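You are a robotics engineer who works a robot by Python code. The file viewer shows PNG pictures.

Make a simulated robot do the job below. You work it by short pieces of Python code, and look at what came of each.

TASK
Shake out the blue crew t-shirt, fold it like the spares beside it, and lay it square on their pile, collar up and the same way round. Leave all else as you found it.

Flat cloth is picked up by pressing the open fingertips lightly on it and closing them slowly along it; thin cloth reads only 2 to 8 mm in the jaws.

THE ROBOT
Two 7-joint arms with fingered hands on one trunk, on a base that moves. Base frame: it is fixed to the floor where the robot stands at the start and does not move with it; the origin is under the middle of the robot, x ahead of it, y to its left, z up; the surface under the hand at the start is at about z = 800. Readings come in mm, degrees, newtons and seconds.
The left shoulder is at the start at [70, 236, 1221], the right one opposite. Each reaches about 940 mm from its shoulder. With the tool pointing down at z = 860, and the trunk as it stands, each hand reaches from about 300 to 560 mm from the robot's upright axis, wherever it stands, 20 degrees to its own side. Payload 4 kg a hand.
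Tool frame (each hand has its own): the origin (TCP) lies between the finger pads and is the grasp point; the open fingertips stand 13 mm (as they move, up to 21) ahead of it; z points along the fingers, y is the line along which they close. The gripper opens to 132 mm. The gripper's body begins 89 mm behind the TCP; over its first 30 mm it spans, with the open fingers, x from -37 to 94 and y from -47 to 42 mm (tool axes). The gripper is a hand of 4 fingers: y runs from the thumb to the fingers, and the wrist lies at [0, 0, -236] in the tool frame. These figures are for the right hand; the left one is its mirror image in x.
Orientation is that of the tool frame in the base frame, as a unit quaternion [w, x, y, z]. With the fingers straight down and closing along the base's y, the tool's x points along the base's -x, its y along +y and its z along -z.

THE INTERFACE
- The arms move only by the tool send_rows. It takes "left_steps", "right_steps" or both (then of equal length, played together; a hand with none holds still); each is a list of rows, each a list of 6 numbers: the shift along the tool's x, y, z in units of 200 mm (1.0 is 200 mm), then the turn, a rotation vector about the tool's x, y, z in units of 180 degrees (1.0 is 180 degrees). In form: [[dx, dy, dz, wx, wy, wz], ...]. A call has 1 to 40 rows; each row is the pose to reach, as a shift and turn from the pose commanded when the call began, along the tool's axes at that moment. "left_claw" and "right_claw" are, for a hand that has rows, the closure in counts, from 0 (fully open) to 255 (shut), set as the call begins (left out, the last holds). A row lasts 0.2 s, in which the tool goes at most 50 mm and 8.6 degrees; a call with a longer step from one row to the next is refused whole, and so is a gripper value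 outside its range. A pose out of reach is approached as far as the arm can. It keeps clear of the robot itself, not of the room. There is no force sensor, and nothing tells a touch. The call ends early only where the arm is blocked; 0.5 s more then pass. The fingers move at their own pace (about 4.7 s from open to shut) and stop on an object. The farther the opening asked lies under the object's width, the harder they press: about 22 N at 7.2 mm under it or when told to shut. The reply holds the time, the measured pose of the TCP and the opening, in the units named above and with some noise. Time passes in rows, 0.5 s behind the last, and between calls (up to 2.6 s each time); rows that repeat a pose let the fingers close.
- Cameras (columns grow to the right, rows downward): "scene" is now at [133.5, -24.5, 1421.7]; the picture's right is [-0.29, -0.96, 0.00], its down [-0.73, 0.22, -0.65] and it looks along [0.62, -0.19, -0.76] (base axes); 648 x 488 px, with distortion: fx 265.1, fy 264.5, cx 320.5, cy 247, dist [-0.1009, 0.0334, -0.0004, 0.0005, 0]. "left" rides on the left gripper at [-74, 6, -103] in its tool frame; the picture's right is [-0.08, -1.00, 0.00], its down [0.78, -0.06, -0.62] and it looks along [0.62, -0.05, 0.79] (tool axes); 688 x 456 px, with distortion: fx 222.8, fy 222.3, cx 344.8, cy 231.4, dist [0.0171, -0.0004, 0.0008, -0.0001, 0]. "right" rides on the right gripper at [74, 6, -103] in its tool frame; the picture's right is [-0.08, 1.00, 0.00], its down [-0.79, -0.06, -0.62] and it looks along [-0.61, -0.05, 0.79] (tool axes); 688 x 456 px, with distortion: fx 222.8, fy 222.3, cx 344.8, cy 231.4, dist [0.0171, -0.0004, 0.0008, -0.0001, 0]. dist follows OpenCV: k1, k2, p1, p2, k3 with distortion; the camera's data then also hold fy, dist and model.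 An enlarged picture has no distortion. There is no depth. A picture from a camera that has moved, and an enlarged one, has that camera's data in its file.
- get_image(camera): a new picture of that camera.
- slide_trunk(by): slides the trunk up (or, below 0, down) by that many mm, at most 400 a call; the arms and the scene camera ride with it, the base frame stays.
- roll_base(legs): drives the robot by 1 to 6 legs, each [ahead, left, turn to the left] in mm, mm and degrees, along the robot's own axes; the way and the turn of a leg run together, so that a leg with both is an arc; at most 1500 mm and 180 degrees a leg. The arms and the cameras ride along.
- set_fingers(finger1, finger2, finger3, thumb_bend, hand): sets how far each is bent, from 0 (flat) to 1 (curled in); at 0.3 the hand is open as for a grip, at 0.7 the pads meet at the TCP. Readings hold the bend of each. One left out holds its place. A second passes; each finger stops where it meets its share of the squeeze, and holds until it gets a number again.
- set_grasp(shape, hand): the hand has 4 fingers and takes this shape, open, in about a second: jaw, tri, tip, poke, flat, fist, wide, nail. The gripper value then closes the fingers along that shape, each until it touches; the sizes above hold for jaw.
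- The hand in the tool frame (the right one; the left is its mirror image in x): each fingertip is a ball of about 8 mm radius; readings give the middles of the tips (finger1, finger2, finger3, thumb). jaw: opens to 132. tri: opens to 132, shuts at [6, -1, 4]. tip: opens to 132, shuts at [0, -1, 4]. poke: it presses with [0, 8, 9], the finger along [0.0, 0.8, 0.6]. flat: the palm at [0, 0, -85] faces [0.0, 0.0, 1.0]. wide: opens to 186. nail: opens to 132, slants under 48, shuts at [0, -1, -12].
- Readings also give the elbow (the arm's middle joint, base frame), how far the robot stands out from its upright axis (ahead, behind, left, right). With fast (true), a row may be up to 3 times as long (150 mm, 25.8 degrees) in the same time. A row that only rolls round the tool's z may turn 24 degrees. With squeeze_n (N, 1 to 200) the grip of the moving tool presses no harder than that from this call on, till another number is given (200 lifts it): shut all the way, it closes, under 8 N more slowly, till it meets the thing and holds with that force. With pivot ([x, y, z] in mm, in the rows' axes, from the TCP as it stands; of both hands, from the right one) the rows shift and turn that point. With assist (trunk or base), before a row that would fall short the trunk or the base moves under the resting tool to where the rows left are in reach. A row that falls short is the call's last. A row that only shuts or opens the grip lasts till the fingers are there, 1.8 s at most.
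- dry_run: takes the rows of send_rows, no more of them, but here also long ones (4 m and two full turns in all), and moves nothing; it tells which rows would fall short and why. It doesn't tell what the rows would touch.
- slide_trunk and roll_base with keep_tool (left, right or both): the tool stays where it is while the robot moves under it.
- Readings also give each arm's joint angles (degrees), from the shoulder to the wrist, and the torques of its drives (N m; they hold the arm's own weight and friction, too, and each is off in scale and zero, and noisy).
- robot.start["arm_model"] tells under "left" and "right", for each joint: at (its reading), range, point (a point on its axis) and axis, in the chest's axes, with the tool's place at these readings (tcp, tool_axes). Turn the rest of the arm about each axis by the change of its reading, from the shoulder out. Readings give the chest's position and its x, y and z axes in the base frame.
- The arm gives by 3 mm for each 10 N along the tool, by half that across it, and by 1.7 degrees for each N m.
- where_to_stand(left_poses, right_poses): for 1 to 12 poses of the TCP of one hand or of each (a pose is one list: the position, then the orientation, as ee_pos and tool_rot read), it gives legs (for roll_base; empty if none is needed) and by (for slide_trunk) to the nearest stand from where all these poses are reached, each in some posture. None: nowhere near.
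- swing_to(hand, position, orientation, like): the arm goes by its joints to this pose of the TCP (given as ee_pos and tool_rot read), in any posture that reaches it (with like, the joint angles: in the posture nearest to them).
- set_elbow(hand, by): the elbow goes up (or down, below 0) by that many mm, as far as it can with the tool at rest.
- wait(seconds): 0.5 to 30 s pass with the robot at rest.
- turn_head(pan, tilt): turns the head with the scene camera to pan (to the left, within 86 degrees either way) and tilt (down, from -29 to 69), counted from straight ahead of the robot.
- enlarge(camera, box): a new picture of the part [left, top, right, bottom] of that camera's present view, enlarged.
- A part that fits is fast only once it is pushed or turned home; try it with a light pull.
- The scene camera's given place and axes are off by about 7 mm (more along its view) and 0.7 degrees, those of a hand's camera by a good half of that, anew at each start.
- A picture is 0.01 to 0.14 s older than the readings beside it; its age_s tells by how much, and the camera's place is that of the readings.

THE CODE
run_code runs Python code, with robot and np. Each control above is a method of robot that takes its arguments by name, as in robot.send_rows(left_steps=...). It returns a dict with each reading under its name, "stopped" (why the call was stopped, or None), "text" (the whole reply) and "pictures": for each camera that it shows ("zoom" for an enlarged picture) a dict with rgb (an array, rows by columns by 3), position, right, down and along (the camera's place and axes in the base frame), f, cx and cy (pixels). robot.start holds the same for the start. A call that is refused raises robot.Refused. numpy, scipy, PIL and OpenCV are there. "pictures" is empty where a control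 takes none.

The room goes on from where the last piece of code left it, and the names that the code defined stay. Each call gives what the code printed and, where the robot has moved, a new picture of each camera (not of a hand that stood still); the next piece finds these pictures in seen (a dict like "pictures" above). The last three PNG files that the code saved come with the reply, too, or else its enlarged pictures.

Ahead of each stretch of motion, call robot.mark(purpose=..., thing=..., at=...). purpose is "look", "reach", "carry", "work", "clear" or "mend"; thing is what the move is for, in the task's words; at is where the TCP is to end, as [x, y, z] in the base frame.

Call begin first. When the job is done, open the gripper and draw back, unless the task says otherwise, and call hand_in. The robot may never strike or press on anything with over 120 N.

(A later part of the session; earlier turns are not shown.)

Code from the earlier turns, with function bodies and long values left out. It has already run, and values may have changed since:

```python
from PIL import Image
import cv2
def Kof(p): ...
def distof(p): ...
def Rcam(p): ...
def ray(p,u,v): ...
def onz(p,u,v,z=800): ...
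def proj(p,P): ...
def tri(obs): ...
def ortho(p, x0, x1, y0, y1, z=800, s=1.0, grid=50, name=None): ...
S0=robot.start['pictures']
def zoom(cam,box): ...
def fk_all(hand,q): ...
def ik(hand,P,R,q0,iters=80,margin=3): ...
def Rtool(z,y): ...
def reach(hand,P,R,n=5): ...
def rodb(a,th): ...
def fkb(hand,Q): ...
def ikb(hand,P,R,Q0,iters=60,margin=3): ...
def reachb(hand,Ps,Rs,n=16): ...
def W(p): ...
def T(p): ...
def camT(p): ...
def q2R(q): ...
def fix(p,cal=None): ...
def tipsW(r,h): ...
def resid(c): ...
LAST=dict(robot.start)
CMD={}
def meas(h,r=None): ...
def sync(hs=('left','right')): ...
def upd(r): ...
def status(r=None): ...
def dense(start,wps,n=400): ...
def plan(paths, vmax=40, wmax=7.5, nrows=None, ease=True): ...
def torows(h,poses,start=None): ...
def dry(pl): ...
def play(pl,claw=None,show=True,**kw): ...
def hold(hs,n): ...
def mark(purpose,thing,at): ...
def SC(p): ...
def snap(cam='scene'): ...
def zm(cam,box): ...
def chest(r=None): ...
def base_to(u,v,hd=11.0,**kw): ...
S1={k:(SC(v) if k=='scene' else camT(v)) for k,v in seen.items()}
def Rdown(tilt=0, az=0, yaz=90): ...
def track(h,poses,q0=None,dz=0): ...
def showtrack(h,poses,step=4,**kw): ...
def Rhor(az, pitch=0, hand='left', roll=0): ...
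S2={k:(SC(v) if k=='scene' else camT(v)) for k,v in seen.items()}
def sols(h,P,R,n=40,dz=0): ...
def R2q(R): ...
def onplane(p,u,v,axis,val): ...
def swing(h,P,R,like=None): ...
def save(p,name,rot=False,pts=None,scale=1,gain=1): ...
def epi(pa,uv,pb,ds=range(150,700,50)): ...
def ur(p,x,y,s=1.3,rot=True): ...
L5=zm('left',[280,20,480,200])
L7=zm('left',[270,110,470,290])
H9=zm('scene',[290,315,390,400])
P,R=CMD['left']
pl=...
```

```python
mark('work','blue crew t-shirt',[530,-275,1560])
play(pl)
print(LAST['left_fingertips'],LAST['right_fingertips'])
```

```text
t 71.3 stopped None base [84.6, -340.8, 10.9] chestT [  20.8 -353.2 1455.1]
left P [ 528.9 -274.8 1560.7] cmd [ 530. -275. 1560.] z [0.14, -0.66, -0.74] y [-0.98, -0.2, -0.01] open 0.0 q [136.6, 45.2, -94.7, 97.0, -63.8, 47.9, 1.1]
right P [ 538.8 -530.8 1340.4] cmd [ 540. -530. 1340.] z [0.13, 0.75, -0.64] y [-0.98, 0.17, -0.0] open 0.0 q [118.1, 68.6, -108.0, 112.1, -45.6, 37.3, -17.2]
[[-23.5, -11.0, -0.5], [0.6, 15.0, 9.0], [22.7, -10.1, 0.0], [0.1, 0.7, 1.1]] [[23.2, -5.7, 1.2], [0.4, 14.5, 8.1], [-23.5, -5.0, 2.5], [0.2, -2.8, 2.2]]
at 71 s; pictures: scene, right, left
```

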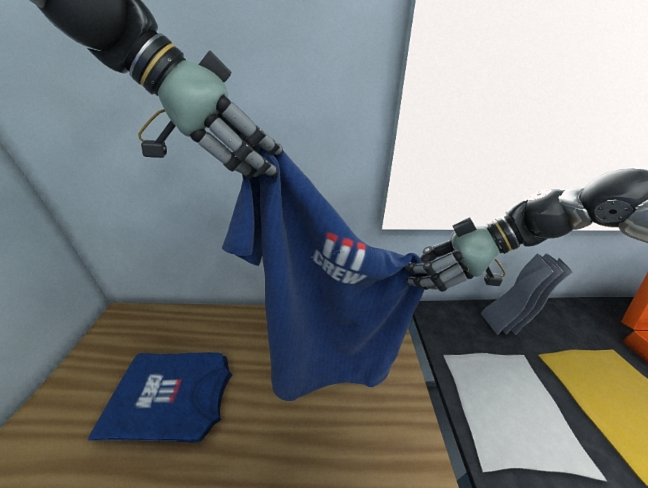

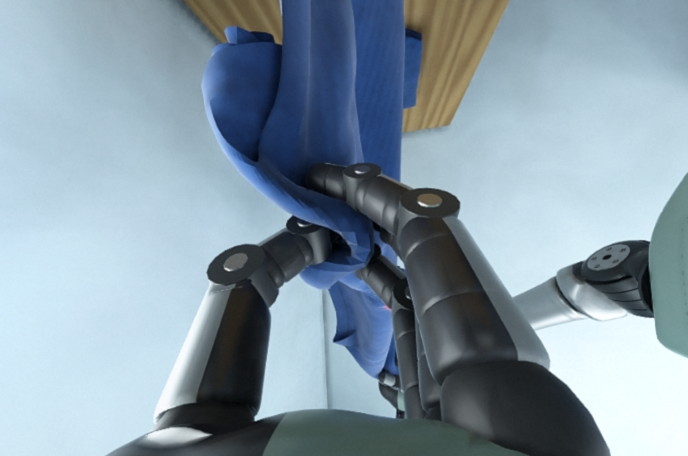

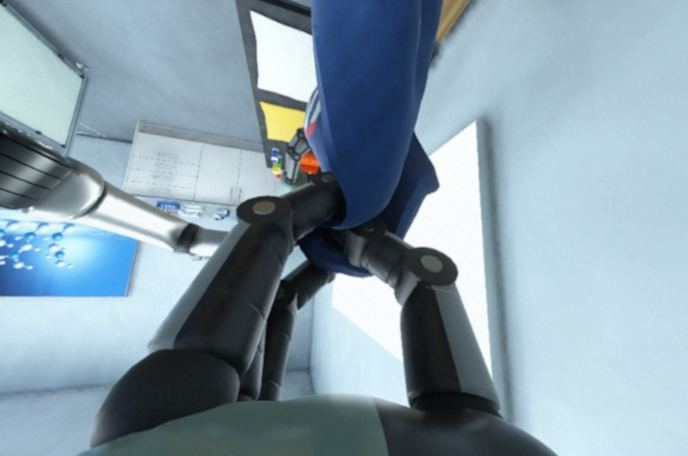

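```python
P,R=CMD['right']
pl=plan({'right':[([532,-545,1320],Rhor(82,28,'right',180)),([530,-510,1200],Rhor(90,-5,'right',180)),([530,-480,1160],Rhor(92,-15,'right',180))]})
pl={'right':[CMD['right']]*4+pl['right']}
showtrack('right',pl['right'],step=6)
mark('reach','blue crew t-shirt shoulder',[530,-480,1160])
play(pl,claw={'right':130})
```

```text
0 [ 540. -530. 1340.] [ 117.6   68.1 -108.2  111.2  -45.1   37.4  -17.4] err 0.0 0.0 elbow [ 227.6 -900.5 1519.5]
6 [ 531.7 -544.7 1314.2] [ 107.5   75.3 -110.1  109.9  -29.2   44.7  -22.9] err 0.0 0.0 elbow [ 198.1 -917.7 1480.1]
12 [ 530.  -488.4 1169.8] [ 51.9  52.  -95.   78.4  34.9  70.3  -9.8] err 0.1 0.0 elbow [ 270.  -844.2 1306.1]
13 [ 530. -480. 1160.] [ 48.   48.7 -91.4  74.9  36.6  72.7  -8.6] err 0.0 0.0 elbow [ 271.3 -830.2 1285.8]
max err 0.08548410881168633 0.011078234373820167
t 76.0 stopped None base [84.6, -340.8, 10.9] chestT [  20.9 -353.  1455.1]
left P [ 528.6 -274.5 1560.5] cmd [ 530. -275. 1560.] z [0.14, -0.66, -0.74] y [-0.98, -0.2, -0.01] open 0.0 q [136.6, 45.3, -94.6, 97.1, -63.8, 47.9, 1.2]
right P [ 529.3 -480.8 1160.5] cmd [ 530. -480. 1160.] z [-0.03, 0.97, 0.26] y [-1.0, -0.03, 0.0] open 63.8 q [48.1, 49.9, -91.0, 76.6, 34.1, 72.3, -10.8]
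at 76 s; pictures: scene, right
```

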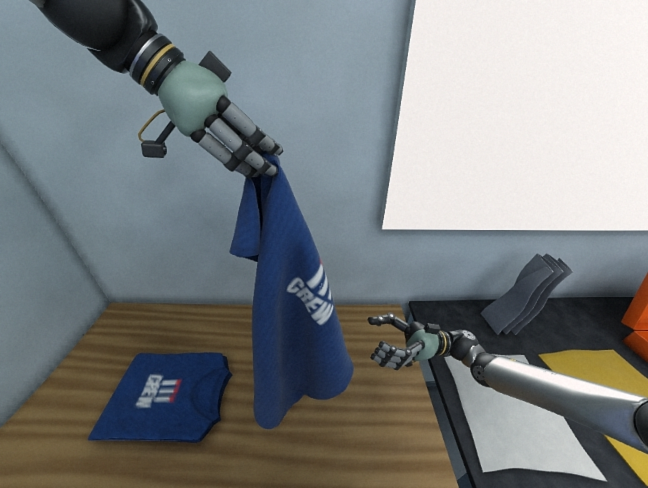

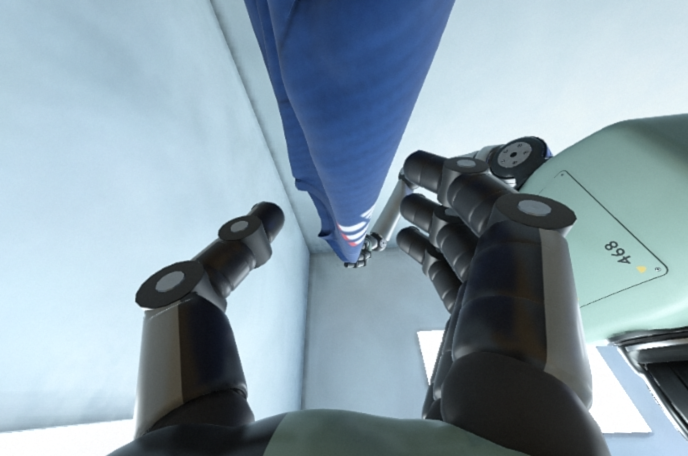

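```python
R5=zm('right',[220,0,470,275]);H10=zm('scene',[200,140,400,435])
save(R5,'b.png',gain=1.6,rot=True,scale=1.3);save(H10,'c.png',gain=1.7,scale=1.3)
```

```text
at 79 s; pictures: b.png, c.png
```

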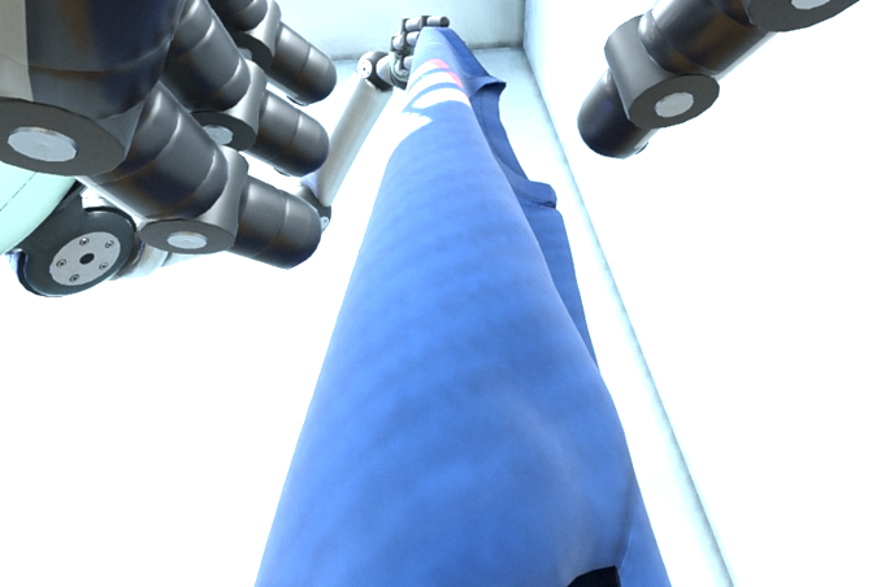

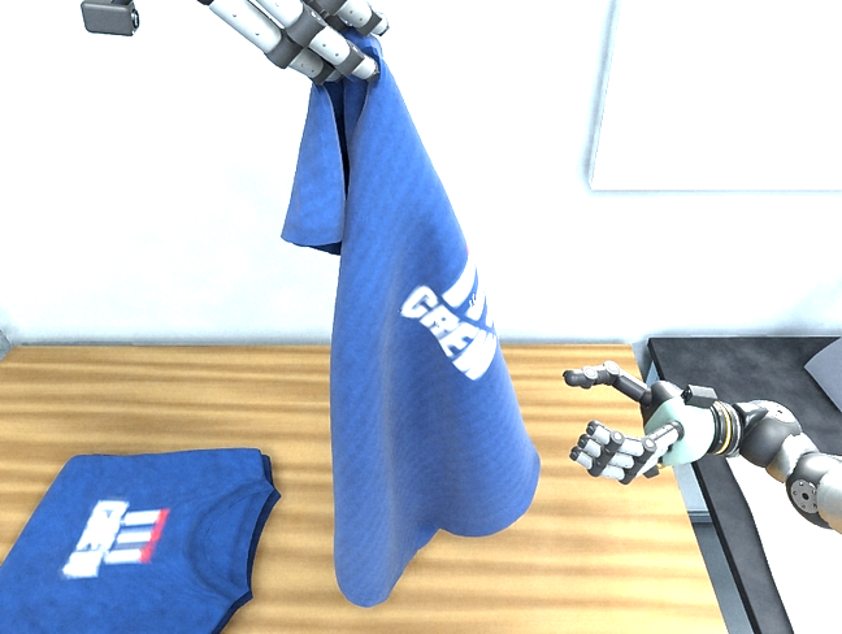

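```python
pl=plan({'left':[([545,-280,1565],Rdown(33,-45,130)),([560,-290,1570],Rdown(27,-15,67))]},wmax=7)
showtrack('left',pl['left'],step=6);d=dry(pl)
if 'every row is in reach' in d['text']:
    mark('work','blue crew t-shirt',[560,-290,1570]);play(pl)
```

```text
0 [ 530.5 -275.1 1560.2] [137.1  43.9 -95.9  95.7 -64.3  48.2  -1.7] err 0.1 0.0 elbow [ 278.1   99.7 1652.2]
6 [ 538.8 -277.4 1562.9] [ 147.4   36.  -106.    94.7  -65.5   46.1  -37.8] err 0.0 0.0 elbow [ 258.4   61.6 1702.1]
12 [ 547.6 -281.3 1565.9] [ 154.7   30.3 -113.    96.8  -62.9   42.   -72. ] err 0.0 0.0 elbow [ 235.5   32.1 1734.3]
18 [ 556.7 -287.3 1568.9] [ 161.2   18.7 -122.8   92.4  -60.9   46.2 -110.8] err 0.0 0.0 elbow [ 214.6  -31.9 1769.2]
21 [ 560. -290. 1570.] [ 163.5   15.3 -125.7   92.6  -58.9   45.9 -123.3] err 0.0 0.0 elbow [ 204.3  -50.7 1777.6]
max err 0.16924996584978805 0.05043572758123368
every row is in reach
left fingertips at the last pose, as now bent (base frame): [[621.0, -193.0, 1581.0], [611.0, -163.0, 1564.0], [582.0, -183.0, 1560.0], [604.0, -177.0, 1570.0]]
t 87.0 stopped None base [84.6, -340.8, 10.9] chestT [  20.5 -353.7 1455.6]
left P [ 557.9 -289.7 1570.4] cmd [ 560. -290. 1570.] z [0.44, -0.12, -0.89] y [0.37, 0.92, 0.06] open 0.0 q [159.8, 17.9, -118.4, 92.1, -67.7, 42.3, -126.7]
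right P [ 529.4 -481.6 1160.2] cmd [ 530. -480. 1160.] z [-0.04, 0.97, 0.25] y [-1.0, -0.04, 0.0] open 63.8 q [48.1, 49.7, -90.9, 76.4, 34.0, 72.4, -10.7]
at 87 s; pictures: scene, left
```

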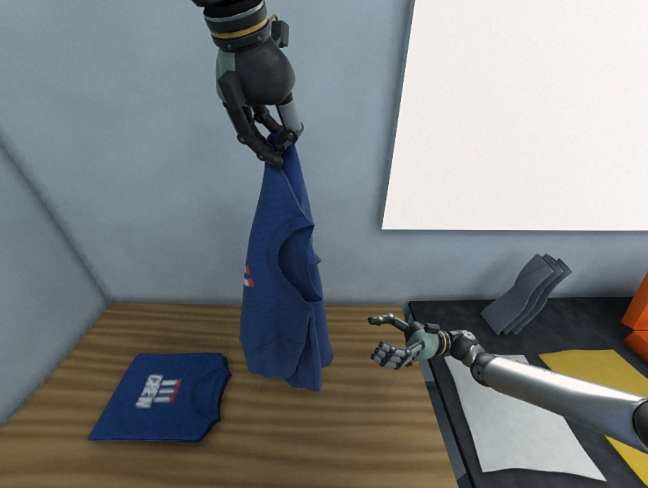

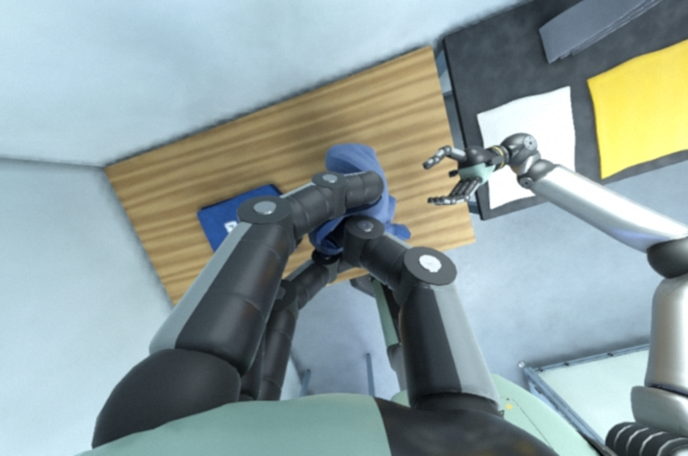

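```python
Rf=snap('right');R6=zm('right',[230,0,470,260]);H11=zm('scene',[225,270,365,400])
save(Rf,'a.png',gain=1.5,rot=True);save(R6,'b.png',gain=1.8,rot=True,scale=1.3);save(H11,'c.png',gain=1.7,scale=1.3)
```

```text
at 90 s; pictures: a.png, b.png, c.png
```

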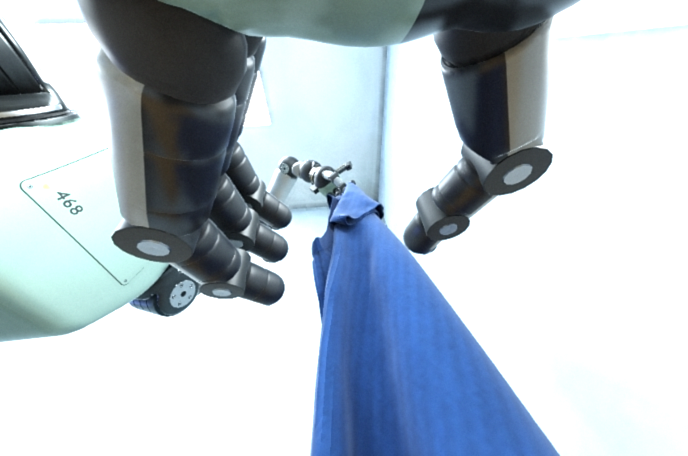

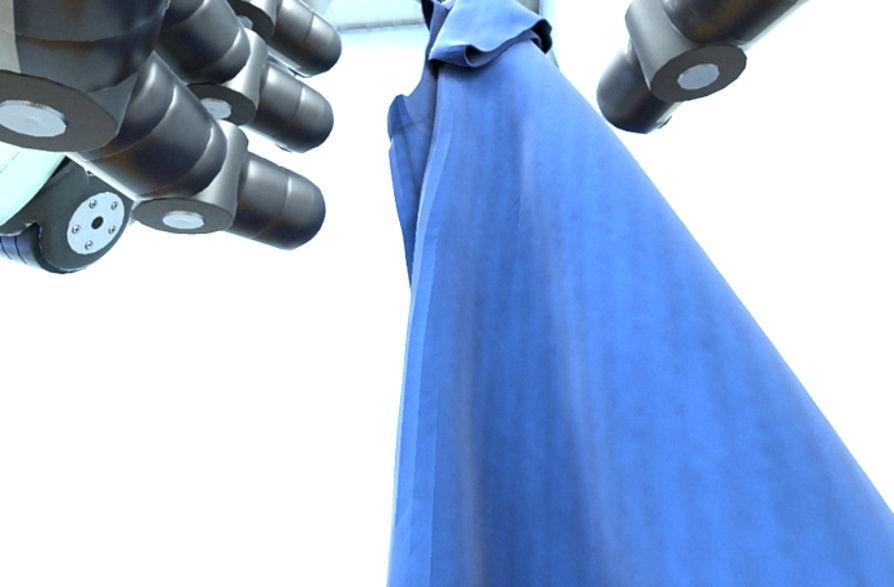

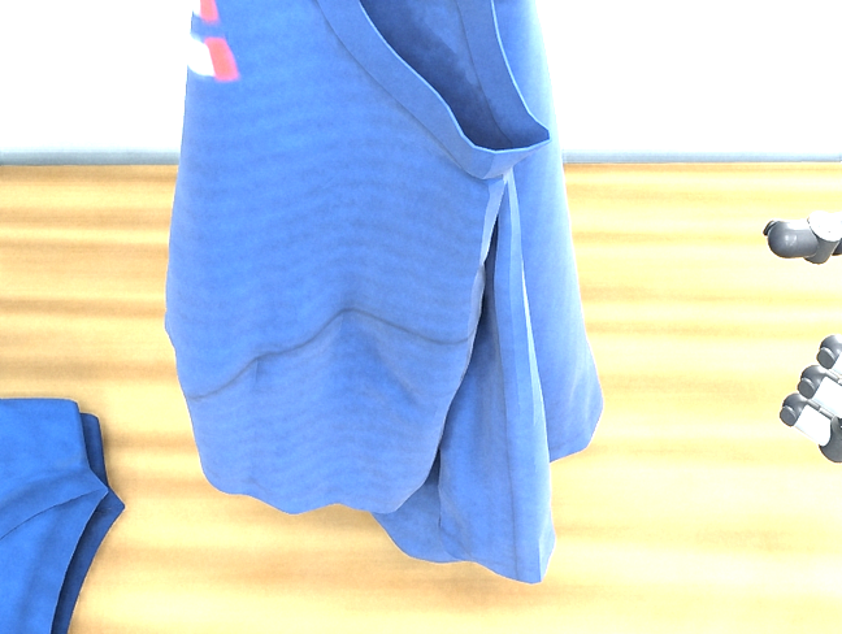

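```python
L8=zm('left',[290,135,430,275]);H12=zm('scene',[270,280,350,395])
tA,res=tri([ur(R6,402,95),ur(H11,510,155,rot=False)]);print('tipA',tA,res)
tA2,res=tri([ur(R6,392,140),ur(H11,505,180,rot=False)]);print('rib base',tA2,res)
for z in (1120,1140,1160,1180):
    X=onz(*ur(H11,470,342,rot=False),z);print('sh',X,np.linalg.norm(X-tA2).round(),(np.array([687,451])-proj(R6,X)[0])*1.3)
for z in (1020,1050,1080):
    X=onz(*ur(H11,400,510,rot=False),z);print('cuff',X)
print('corner',[onz(*ur(H11,540,582,rot=False),z) for z in (930,950,970)])
im=np.clip(H11['rgb']*1.7,0,255).astype(np.uint8).copy()
for j,uv in enumerate([(410,290),(400,420),(392,560),(425,200)]):
    Xs=[onplane(*ur(R6,*uv),1,v) for v in range(-400,-290,20)]
    for X in Xs:
        p=proj(H11,X)[0];cv2.circle(im,(int(p[0]),int(p[1])),2,(255,50*j,0),-1)
    cv2.putText(im,'%d'%j,(int(p[0])-12,int(p[1])),cv2.FONT_HERSHEY_SIMPLEX,.4,(255,0,0),1,cv2.LINE_AA)
    print(j,[X.round().tolist() for X in Xs])
Image.fromarray(im).resize((842,634),Image.BICUBIC).save('a.png');save(L8,'b.png',gain=1.2);save(H12,'c.png',gain=1.5,scale=1.3)
```

```text
tipA [ 495.9 -345.  1315.2] [3.1 3.1]
rib base [ 494.4 -338.4 1291. ] [5.5 5.5]
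sh [ 541.1 -319.8 1120. ] 178.0 [519.2 475.4]
sh [ 527.7 -321.  1140. ] 156.0 [478.1 417.4]
sh [ 514.2 -322.1 1160. ] 133.0 [442.4 367.1]
sh [ 500.7 -323.2 1180. ] 112.0 [411.2 323.1]
cuff [ 505.8 -280.3 1020. ]
cuff [ 490.2 -283.5 1050. ]
cuff [ 474.7 -286.7 1080. ]
corner [array([ 509.1, -356.4,  930. ]), array([ 499.9, -356.3,  950. ]), array([ 490.7, -356.1,  970. ])]
0 [[509.0, -400.0, 1153.0], [506.0, -380.0, 1164.0], [504.0, -360.0, 1176.0], [502.0, -340.0, 1187.0], [500.0, -320.0, 1198.0], [498.0, -300.0, 1209.0]]
1 [[506.0, -400.0, 1116.0], [503.0, -380.0, 1122.0], [501.0, -360.0, 1129.0], [498.0, -340.0, 1136.0], [496.0, -320.0, 1142.0], [493.0, -300.0, 1149.0]]
2 [[504.0, -400.0, 1088.0], [502.0, -380.0, 1091.0], [499.0, -360.0, 1094.0], [496.0, -340.0, 1098.0], [493.0, -320.0, 1101.0], [491.0, -300.0, 1104.0]]
3 [[515.0, -400.0, 1189.0], [513.0, -380.0, 1205.0], [512.0, -360.0, 1221.0], [510.0, -340.0, 1236.0], [509.0, -320.0, 1252.0], [507.0, -300.0, 1268.0]]
at 91 s; pictures: a.png, b.png, c.png
```

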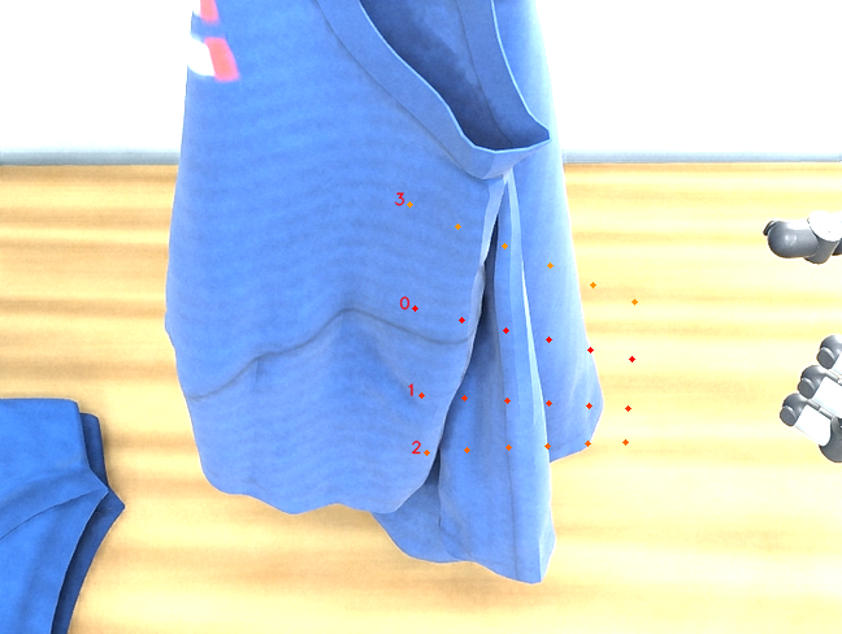

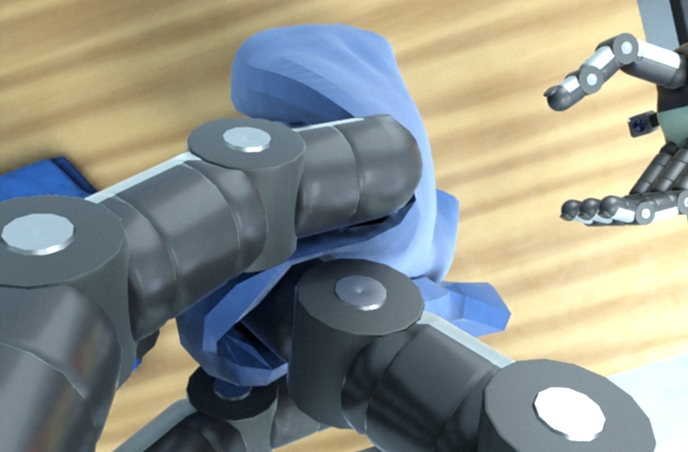

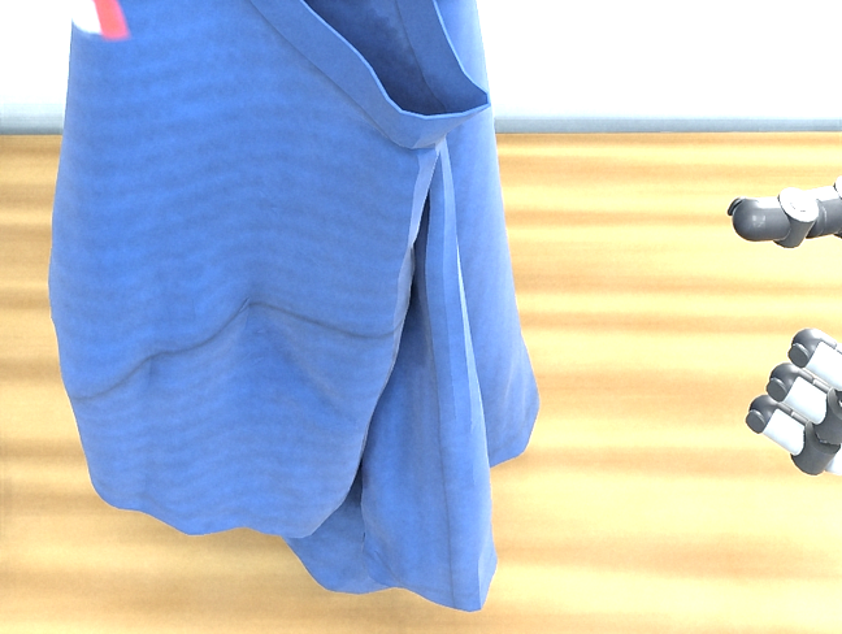

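```python
Ra=Rhor(48,-12,'right',180);G=np.array([503,-293,1168.])
pl=plan({'right':[([465,-435,1150],Rhor(68,-13,'right',180)),(G-Ra[:,2]*105,Ra)]},vmax=30)
showtrack('right',pl['right'],step=6);d=dry(pl)
if 'every row is in reach' in d['text']:
    mark('reach','blue crew t-shirt shoulder',G);play(pl,claw={'right':175})
    R7=zm('right',[220,20,470,290]);save(R7,'b.png',gain=1.6,rot=True,scale=1.3)
    H13=zm('scene',[265,285,375,400]);save(H13,'c.png',gain=1.5,scale=1.3)
```

```text
0 [ 521.7 -477.  1158.7] [ 47.6  51.1 -92.4  79.3  34.9  68.5 -12.5] err 0.0 0.0 elbow [ 262.  -840.5 1291. ]
6 [ 437.  -379.1 1146.4] [  33.1   51.8 -104.4  116.4   51.8   15.   -53. ] err 0.0 0.0 elbow [ 207.5 -843.9 1251.5]
7 [ 434.3 -369.3 1146.2] [  31.4   49.5 -104.3  117.    53.9   12.3  -56.1] err 0.0 0.0 elbow [ 206.6 -834.3 1239.5]
max err 0.04255684932574653 0.006564403785991617
every row is in reach
right fingertips at the last pose, as now bent (base frame): [[466.0, -252.0, 1125.0], [465.0, -255.0, 1147.0], [462.0, -260.0, 1170.0], [533.0, -299.0, 1147.0]]
t 92.7 stopped None base [84.6, -340.8, 10.9] chestT [  19.4 -353.1 1455.4]
left P [ 558.2 -289.  1570.6] cmd [ 560. -290. 1570.] z [0.44, -0.12, -0.89] y [0.37, 0.92, 0.06] open 0.0 q [159.7, 17.8, -118.5, 91.9, -67.6, 42.3, -126.9]
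right P [ 433.4 -371.1 1147. ] cmd [ 434.3 -369.3 1146.2] z [0.66, 0.73, 0.2] y [-0.74, 0.67, 0.0] open 42.7 q [30.9, 50.2, -103.8, 118.0, 53.4, 12.3, -56.6]
at 93 s; pictures: scene, right, b.png, c.png
```

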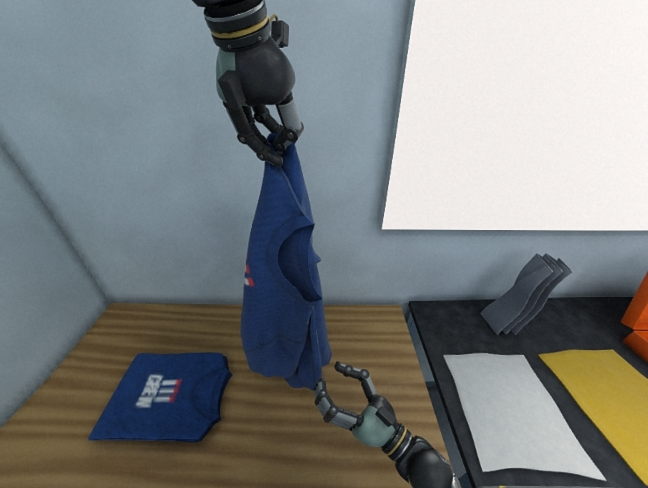

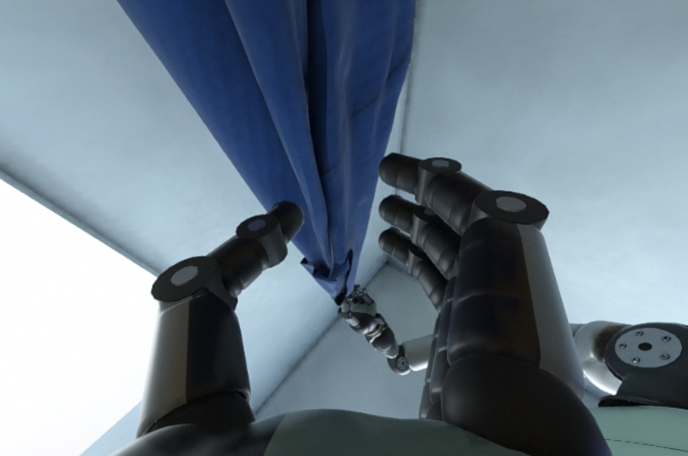

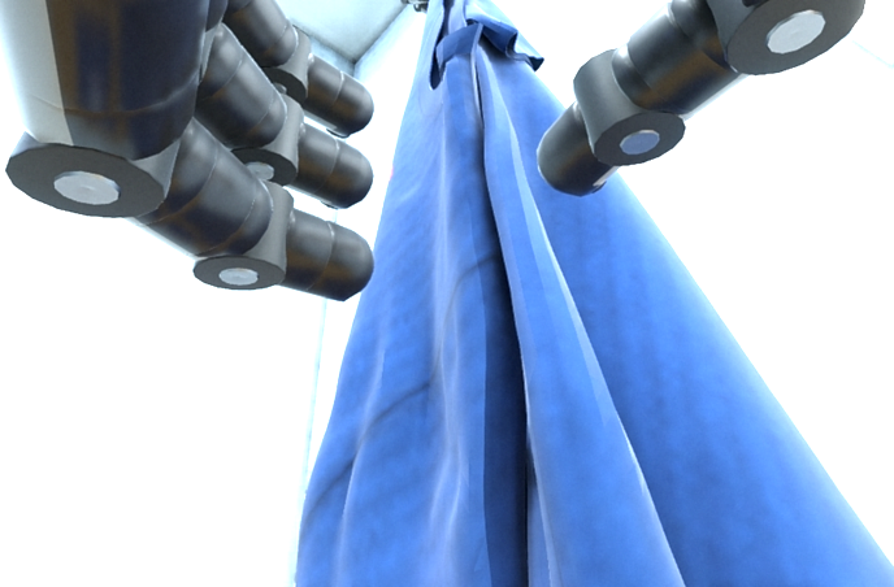

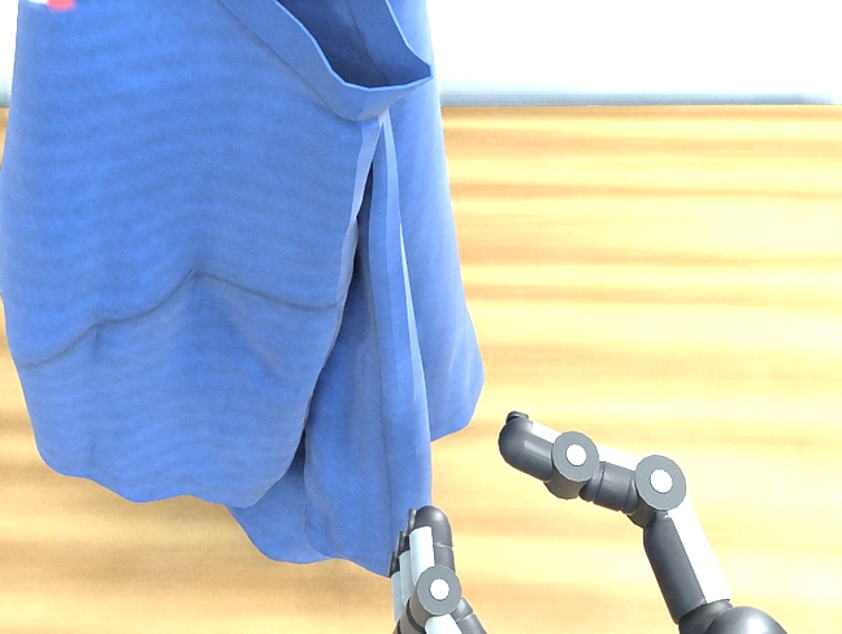

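```python
P,R=meas('right')
for nm,obs in dict(sh=[ur(R7,483,261),ur(H13,338,306,rot=False)],kink=[ur(R7,433,380),ur(H13,197,272,rot=False)],rib=[ur(R7,474,58),ur(H13,378,118,rot=False)]).items():
    X,res=tri(obs);print(nm,X,res,'tool',R.T@(X-P))
def along_epi(pa,ua,pb,curve):
    # point on ray of pa whose image in pb lies on the polyline
    d=ray(*ur(pa,*ua));ts=np.arange(60,500,0.5);Xs=pa['position']+ts[:,None]*d;uv=proj(pb,Xs)*1.3
    c=np.array(curve,float);cc=np.vstack([np.linspace(c[i],c[i+1],50) for i in range(len(c)-1)])
    D=np.linalg.norm(uv[:,None]-cc[None],axis=2).min(1);return Xs[D.argmin()],D.min()
seam=[(378,118),(355,215),(338,306),(305,400),(262,500)]
side=[(385,120),(383,250),(400,400),(408,500)]
for ua in ((478,150),(483,261),(485,400),(485,550)):
    X,e=along_epi(R7,ua,H13,seam);print('seam',X,round(e,1),R.T@(X-P))
for ua in ((505,150),(535,265),(590,385)):
    X,e=along_epi(R7,ua,H13,side);print('side',X,round(e,1),R.T@(X-P))
print(proj(H13,T(tipsW(LAST,'right')))*1.3)
```

```text
sh [ 505.2 -319.3 1171.2] [3.3 3.3] tool [ -6.  -18.6  89.7]
kink [ 532.7 -255.2 1153.6] [4.8 4.8] tool [ 24.7   3.9 150.7]
rib [ 499.4 -339.5 1295.1] [1. 1.] tool [-131.3  -27.2   96.6]
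seam [ 499.1 -328.6 1224.4] 0.3 [-60.4 -20.   89.8]
seam [ 500.8 -319.  1167.7] 0.9 [ -3.2 -15.1  86.4]
seam [ 502.8 -308.3 1119.1] 0.4 [46.3 -9.6 85.6]
seam [ 504.8 -298.6 1081.7] 0.8 [84.7 -4.8 86.2]
side [ 503.  -341.1 1216.1] 0.4 [-53.7 -31.3  81.6]
side [ 496.4 -346.  1148.9] 0.6 [ 10.4 -30.   60. ]
side [ 508.2 -346.5 1111.4] 0.5 [ 48.7 -39.3  59.7]
[[392.9 579.5]
 [401.7 562.9]
 [408.7 540.3]
 [502.4 450. ]]
at 93 s; pictures: none, as the robot has not moved
```

```python
P,R=meas('right');R=CMD['right'][1]
pl=plan({'right':[(P+R@[-2,17,40],R),(P+R@[-3,17,65],R),(P+R@[-3,-5,74],R),(P+R@[-3,-9,110],R)]},vmax=15)
mark('reach','blue crew t-shirt shoulder',pl['right'][-1][0])
play(pl)
R8=zm('right',[230,100,470,310]);save(R8,'b.png',gain=1.6,rot=True,scale=1.3)
H14=zm('scene',[255,285,365,400]);save(H14,'c.png',gain=1.5,scale=1.3)
```

```text
t 95.6 stopped None base [84.6, -340.8, 10.9] chestT [  19.9 -352.8 1455.6]
left P [ 558.  -288.7 1570.7] cmd [ 560. -290. 1570.] z [0.44, -0.12, -0.89] y [0.37, 0.92, 0.06] open 0.0 q [159.8, 17.9, -118.4, 92.0, -67.7, 42.3, -126.8]
right P [ 511.  -297.8 1172.8] cmd [ 511.6 -297.6 1172.8] z [0.65, 0.73, 0.21] y [-0.74, 0.67, 0.0] open 42.7 q [38.6, 38.4, -98.8, 110.9, 47.7, 1.4, -52.0]
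at 96 s; pictures: scene, right, b.png, c.png
```

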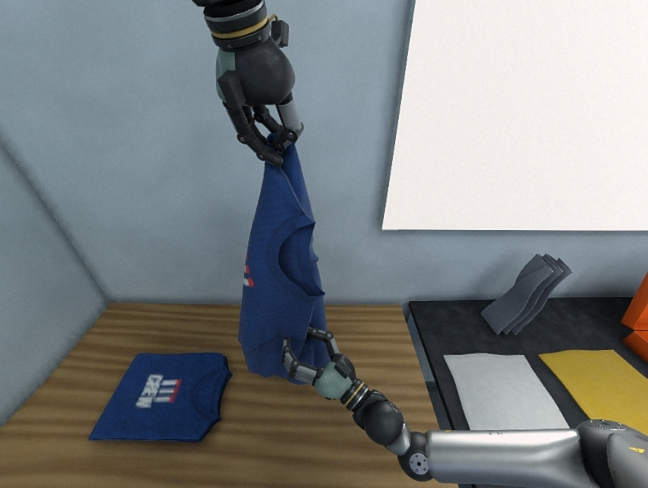

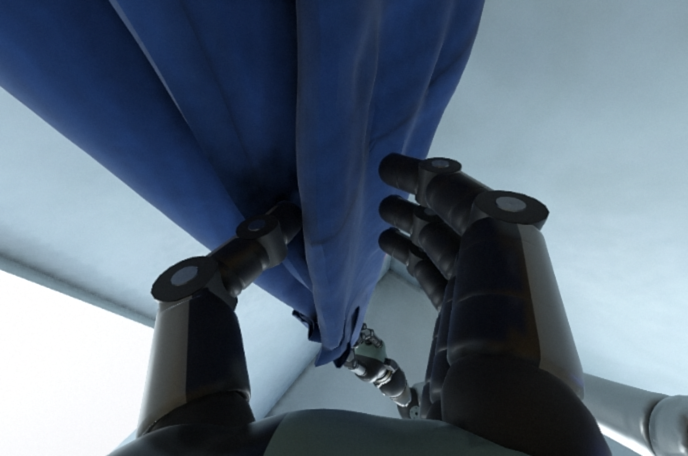

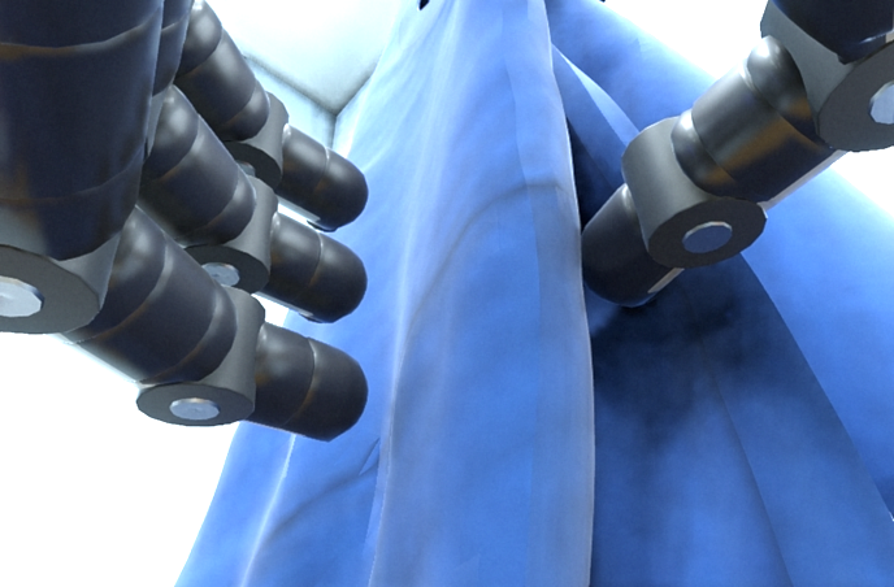

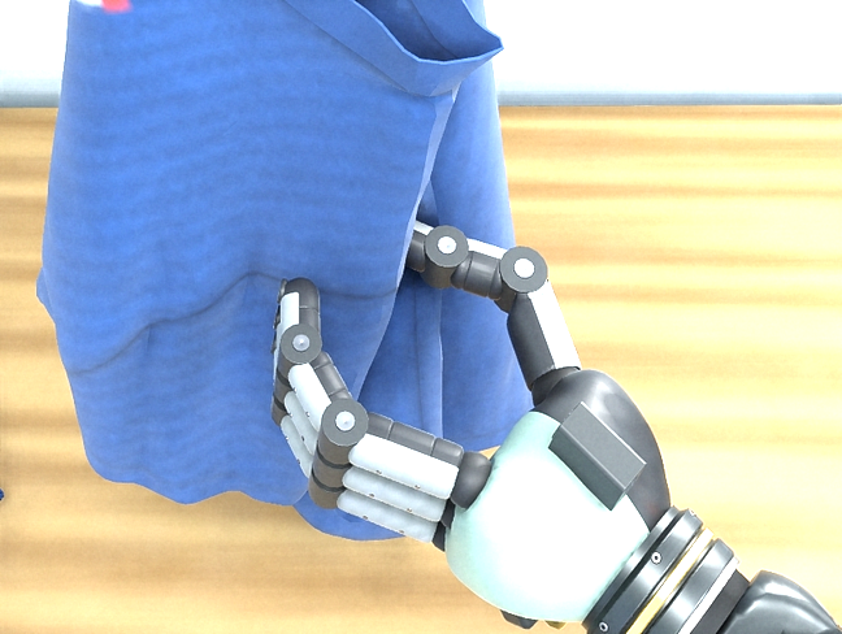

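```python
P,R=meas('right');X,res=tri([ur(R8,540,185),ur(H14,393,296,rot=False)]);print(X,res,R.T@(X-P))
play(hold(['right'],5),claw={'right':255})
print(LAST['right_fingertips'])
```

```text
[ 512.3 -320.2 1170.3] [1.3 1.3] [ -0.9 -16.  -16. ]
t 98.8 stopped None base [84.6, -340.8, 10.9] chestT [  20.  -352.8 1455.6]
left P [ 558.2 -288.6 1570.6] cmd [ 560. -290. 1570.] z [0.44, -0.12, -0.89] y [0.37, 0.92, 0.06] open 0.0 q [159.8, 17.8, -118.5, 92.0, -67.7, 42.3, -126.8]
right P [ 511.2 -298.2 1172.9] cmd [ 511.6 -297.6 1172.8] z [0.66, 0.73, 0.2] y [-0.74, 0.67, 0.0] open 0.9 q [38.7, 38.5, -98.8, 110.9, 47.6, 1.4, -52.0]
[[23.4, 6.4, 5.7], [-0.4, 5.0, 6.2], [-22.5, 6.4, 4.8], [0.6, -13.9, 4.0]]
at 99 s; pictures: scene, right
```

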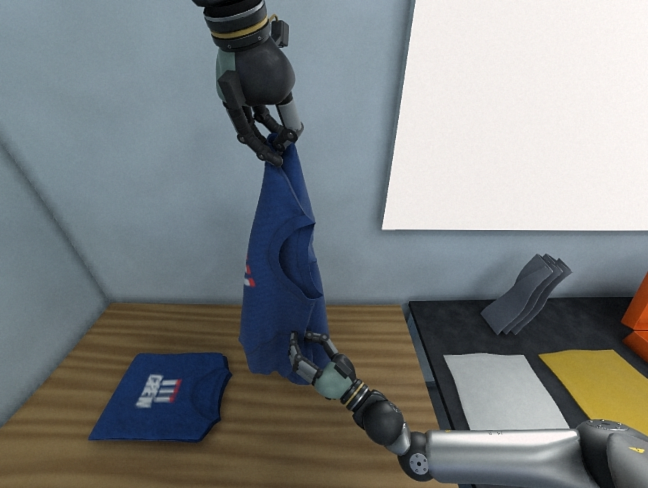

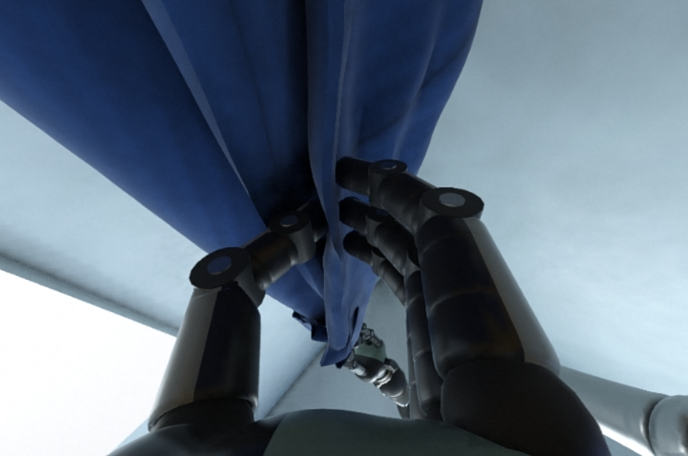

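```python
print('board corner',tri([(SC(S0['scene']),349,57),(S1['scene'],402,58),(S2['scene'],383,229)]))
RLh=Rdown(42,-20,180);RRh=Rdown(42,20,180)
pl=plan({'left':[([558,-272,1562],Rdown(32,-17,105)),([558,-232,1545],Rdown(37,-19,145)),([560,-196,1520],RLh)],
         'right':[([492,-400,1225],Rdown(84,50,150)),([512,-530,1365],Rdown(62,38,166)),([560,-576,1520],RRh)]})
print(len(pl['left']),[round(np.linalg.norm(a[0]-b[0])) for a,b in zip(pl['left'],pl['right'])]);showtrack('right',pl['right'],step=6);showtrack('left',pl['left'],step=6);d=dry(pl);
```

```text
board corner (array([ 941.9, -576.6, 1192.9]), array([1. , 3.3, 2.9]))
17 [399, 396, 389, 381, 373, 366, 360, 354, 350, 350, 351, 352, 355, 360, 368, 376, 380]
0 [ 509.  -304.2 1174. ] [ 39.3  39.9 -99.  111.9  46.8   0.8 -52.1] err 0.1 0.0 elbow [ 261.2 -788.5 1231.5]
6 [ 493.  -424.4 1243.2] [ 60.2  72.5 -98.7 138.9  17.5 -15.7 -46.7] err 0.0 0.0 elbow [ 196.5 -910.9 1385.3]
12 [ 523.6 -550.4 1412.6] [ 66.2  66.  -23.6 137.9 -81.   -3.4 -14.3] err 0.0 0.0 elbow [ 234.3 -901.3 1420.7]
16 [ 560. -576. 1520.] [138.9  56.3 -92.1 114.9 -80.9  13.5 -25. ] err 0.0 0.0 elbow [ 227.7 -860.7 1620.2]
max err 14.346448511260444 1.7716214530954149
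0 [ 559.8 -289.4 1569.7] [ 158.8   17.7 -118.3   91.3  -67.6   41.8 -124.5] err 0.1 0.0 elbow [ 225.2  -38.6 1766.7]
6 [ 558.  -266.3 1559.7] [ 155.    27.6 -110.6  100.2  -70.5   31.   -80. ] err 0.2 0.0 elbow [ 234.7   17.1 1742.4]
12 [ 558.3 -220.2 1538. ] [ 151.4   40.4 -106.4  111.1  -71.2   21.   -36.1] err 0.0 0.0 elbow [ 233.1   84.1 1700.9]
16 [ 560. -196. 1520.] [ 149.3   47.1 -105.3  117.   -70.5   15.2  -13.2] err 0.0 0.0 elbow [ 228.8  116.  1673.8]
max err 0.24305775671532037 0.05398991309295907
right hand would fall short: row 10, 11 (row 10: joint 4, 5 at its end (1 is at the shoulder); short by 29.0 mm and 5.0 degrees; another posture of the arm reaches the last pose; with assist the robot looks for a place from which the rows are in reach)
left fingertips at the last pose, as now bent (base frame): [[591.0, -60.0, 1523.0], [580.0, -90.0, 1504.0], [595.0, -105.0, 1533.0], [584.0, -86.0, 1519.0]]
right fingertips at the last pose, as now bent (base frame): [[672.0, -479.0, 1520.0], [657.0, -456.0, 1508.0], [658.0, -436.0, 1529.0], [663.0, -458.0, 1522.0]]
at 101 s; pictures: scene
```

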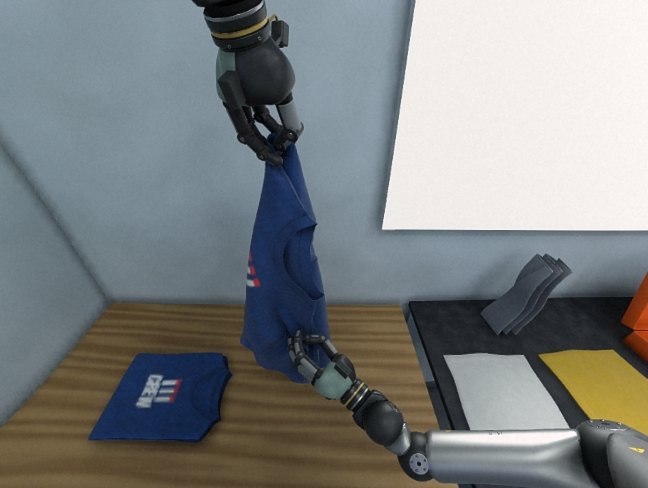

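```python
RLh=Rdown(45,-25,180);RRh=Rdown(45,25,180)
pl=plan({'left':[([572,-272,1562],Rdown(33,-20,105)),([615,-232,1545],Rdown(40,-25,145)),([660,-196,1520],RLh)],
         'right':[([520,-400,1225],Rdown(80,58,155)),([590,-530,1365],Rdown(58,45,168)),([660,-576,1520],RRh)]})
print(len(pl['left']),[round(np.linalg.norm(a[0]-b[0])) for a,b in zip(pl['left'],pl['right'])]);showtrack('right',pl['right'],step=4);d=dry(pl)
if 'every row is in reach' in d['text']:
    mark('work','blue crew t-shirt',[660,-576,1520]);play(pl);print(LAST['left_fingertips'],LAST['right_fingertips'])
```

```text
17 [399, 395, 387, 379, 371, 364, 358, 352, 348, 347, 348, 350, 353, 359, 368, 376, 380]
0 [ 511.7 -304.2 1174. ] [ 39.9  40.2 -98.9 111.7  46.    0.9 -51.2] err 0.1 0.0 elbow [ 263.  -789.7 1234. ]
4 [ 517.3 -378.8 1211. ] [ 58.1  61.5 -99.5 126.1  20.1  -4.8 -39.5] err 0.0 0.0 elbow [ 243.9 -879.8 1349.7]
8 [ 551.2 -476.8 1291.8] [ 82.7  76.8 -91.3 131.4 -17.2  -3.9 -25.7] err 0.0 0.0 elbow [ 191.8 -919.8 1441.4]
12 [ 611.2 -549.4 1410.4] [106.1  68.4 -81.1 118.6 -56.1   4.  -24.3] err 0.0 0.0 elbow [ 232.2 -900.5 1504.2]
16 [ 660. -576. 1520.] [122.5  50.5 -82.4  95.6 -78.3   6.5 -38.7] err 0.0 0.0 elbow [ 287.7 -837.7 1591. ]
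16 [ 660. -576. 1520.] [122.5  50.5 -82.4  95.6 -78.3   6.5 -38.7] err 0.0 0.0 elbow [ 287.7 -837.7 1591. ]
max err 0.1432624872105654 0.04287313794772731
every row is in reach
left fingertips at the last pose, as now bent (base frame): [[690.0, -42.0, 1522.0], [679.0, -72.0, 1504.0], [692.0, -86.0, 1535.0], [683.0, -67.0, 1520.0]]
right fingertips at the last pose, as now bent (base frame): [[770.0, -460.0, 1519.0], [755.0, -436.0, 1508.0], [756.0, -417.0, 1530.0], [761.0, -438.0, 1522.0]]
t 105.8 stopped None base [84.6, -340.8, 10.9] chestT [  20.9 -352.3 1455.3]
left P [ 658.3 -194.3 1521.1] cmd [ 660. -196. 1520.] z [0.64, -0.3, -0.71] y [-0.76, -0.11, -0.64] open 0.0 q [139.8, 44.1, -106.3, 101.2, -63.5, 12.1, -24.4]
right P [ 660.5 -574.3 1520.8] cmd [ 660. -576. 1520.] z [0.64, 0.3, -0.71] y [-0.76, 0.11, -0.64] open 0.0 q [128.7, 50.9, -90.7, 97.2, -74.1, 9.5, -36.8]
[[-23.5, -11.0, -0.5], [-0.5, 15.4, 8.9], [23.5, -10.5, -0.6], [0.2, 2.8, 0.0]] [[22.9, -8.6, 0.3], [0.2, 11.7, 9.2], [-23.5, -7.1, -0.2], [-0.1, -1.3, 0.0]]
at 106 s; pictures: scene, right, left
```

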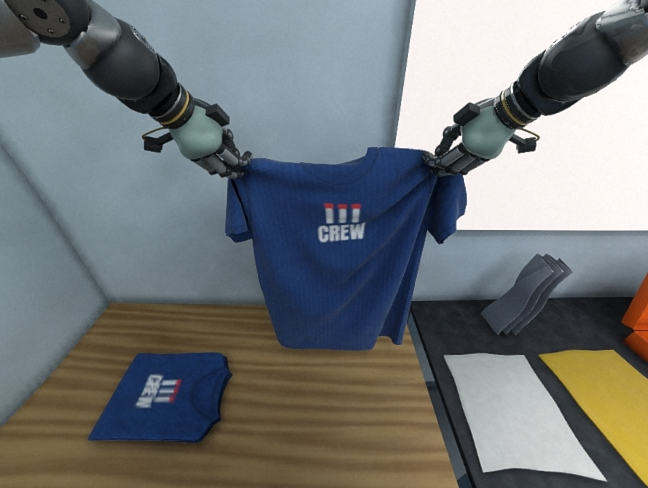

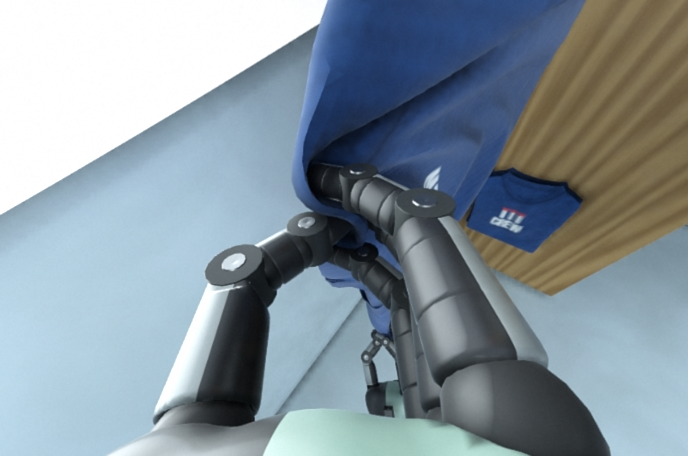

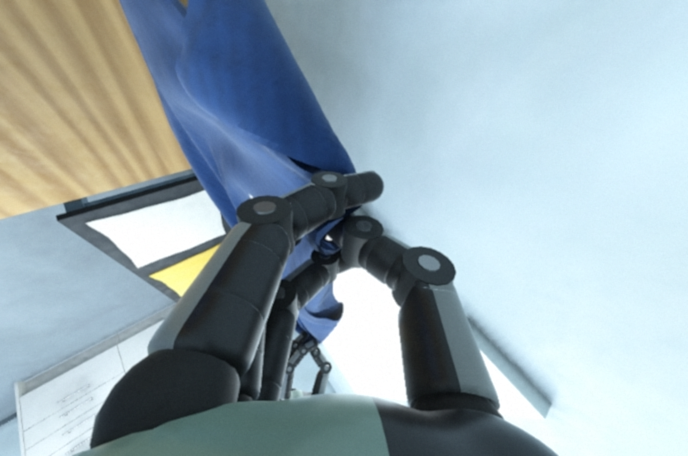

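```python
A=zm('left',[270,130,420,300]);B=zm('scene',[195,125,315,215]);Cc=zm('scene',[360,115,480,205])
save(A,'a.png',gain=1.4);save(B,'b.png',gain=1.5);save(Cc,'c.png',gain=1.5)
```

```text
at 108 s; pictures: a.png, b.png, c.png
```

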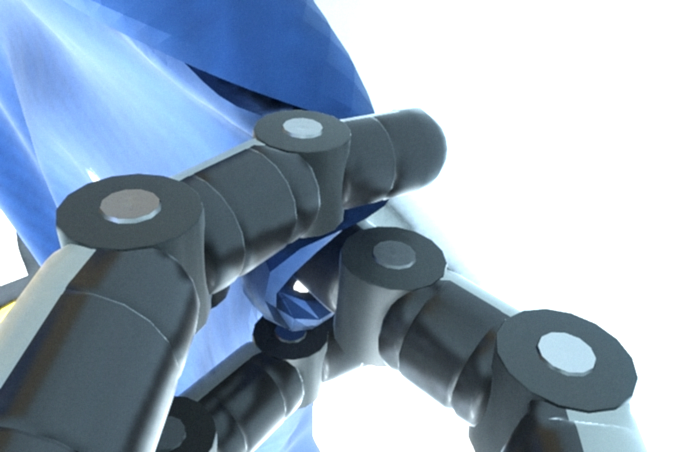

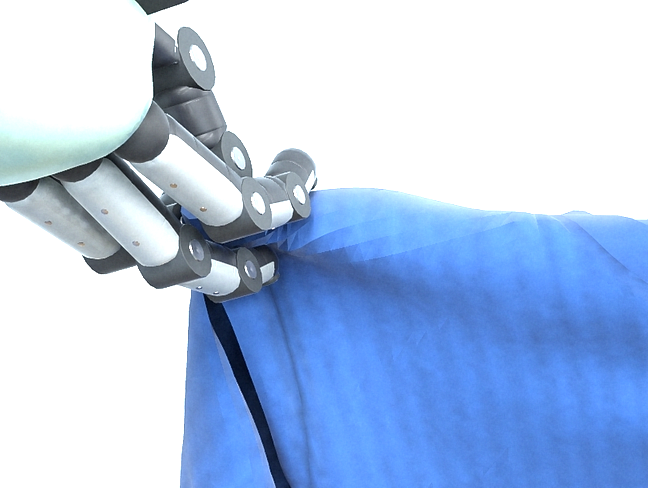

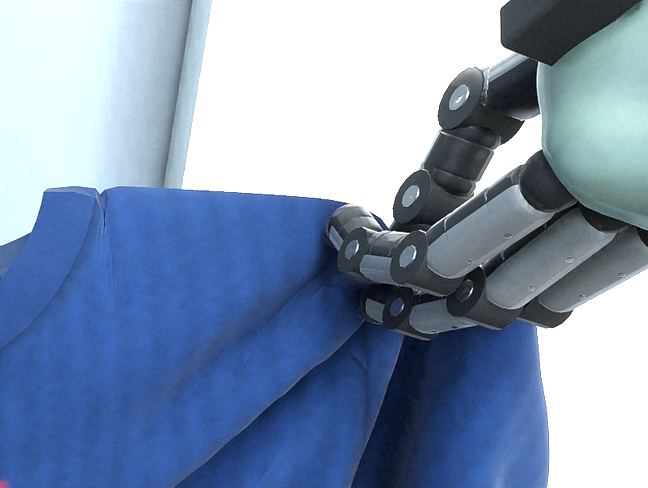

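```python
offs=[(-15,0,45),(35,0,-50),(-25,0,55),(35,0,-50),(-5,0,15),(10,0,0)]
pl={}
for h,sg in (('left',1),('right',-1)):
    P,R=CMD[h];pl[h]=[(P+np.array(o,float)+[0,sg*4*(i+1)/len(offs),0],R) for i,o in enumerate(offs)]
mark('work','blue crew t-shirt',pl['right'][-1][0])
play(pl,fast=True);print(LAST['left_fingertips'],LAST['right_fingertips'])
```

```text
t 110.0 stopped None base [84.6, -340.8, 10.9] chestT [  20.4 -352.6 1455.3]
left P [ 667.9 -190.  1521.2] cmd [ 670. -192. 1520.] z [0.64, -0.3, -0.71] y [-0.76, -0.11, -0.64] open 0.0 q [139.9, 43.6, -107.8, 99.2, -62.3, 12.7, -25.8]
right P [ 667.4 -579.5 1521.4] cmd [ 670. -580. 1520.] z [0.64, 0.3, -0.71] y [-0.76, 0.11, -0.64] open 0.0 q [134.2, 50.4, -99.6, 96.3, -68.9, 12.5, -36.4]
[[-23.5, -11.0, -0.5], [-0.5, 15.4, 8.9], [23.5, -10.5, -0.6], [0.2, 2.8, 0.0]] [[22.9, -9.8, 0.2], [0.2, 11.7, 9.2], [-22.4, -8.0, 0.2], [-0.5, -1.1, 0.2]]
at 110 s; pictures: scene, right, left
```

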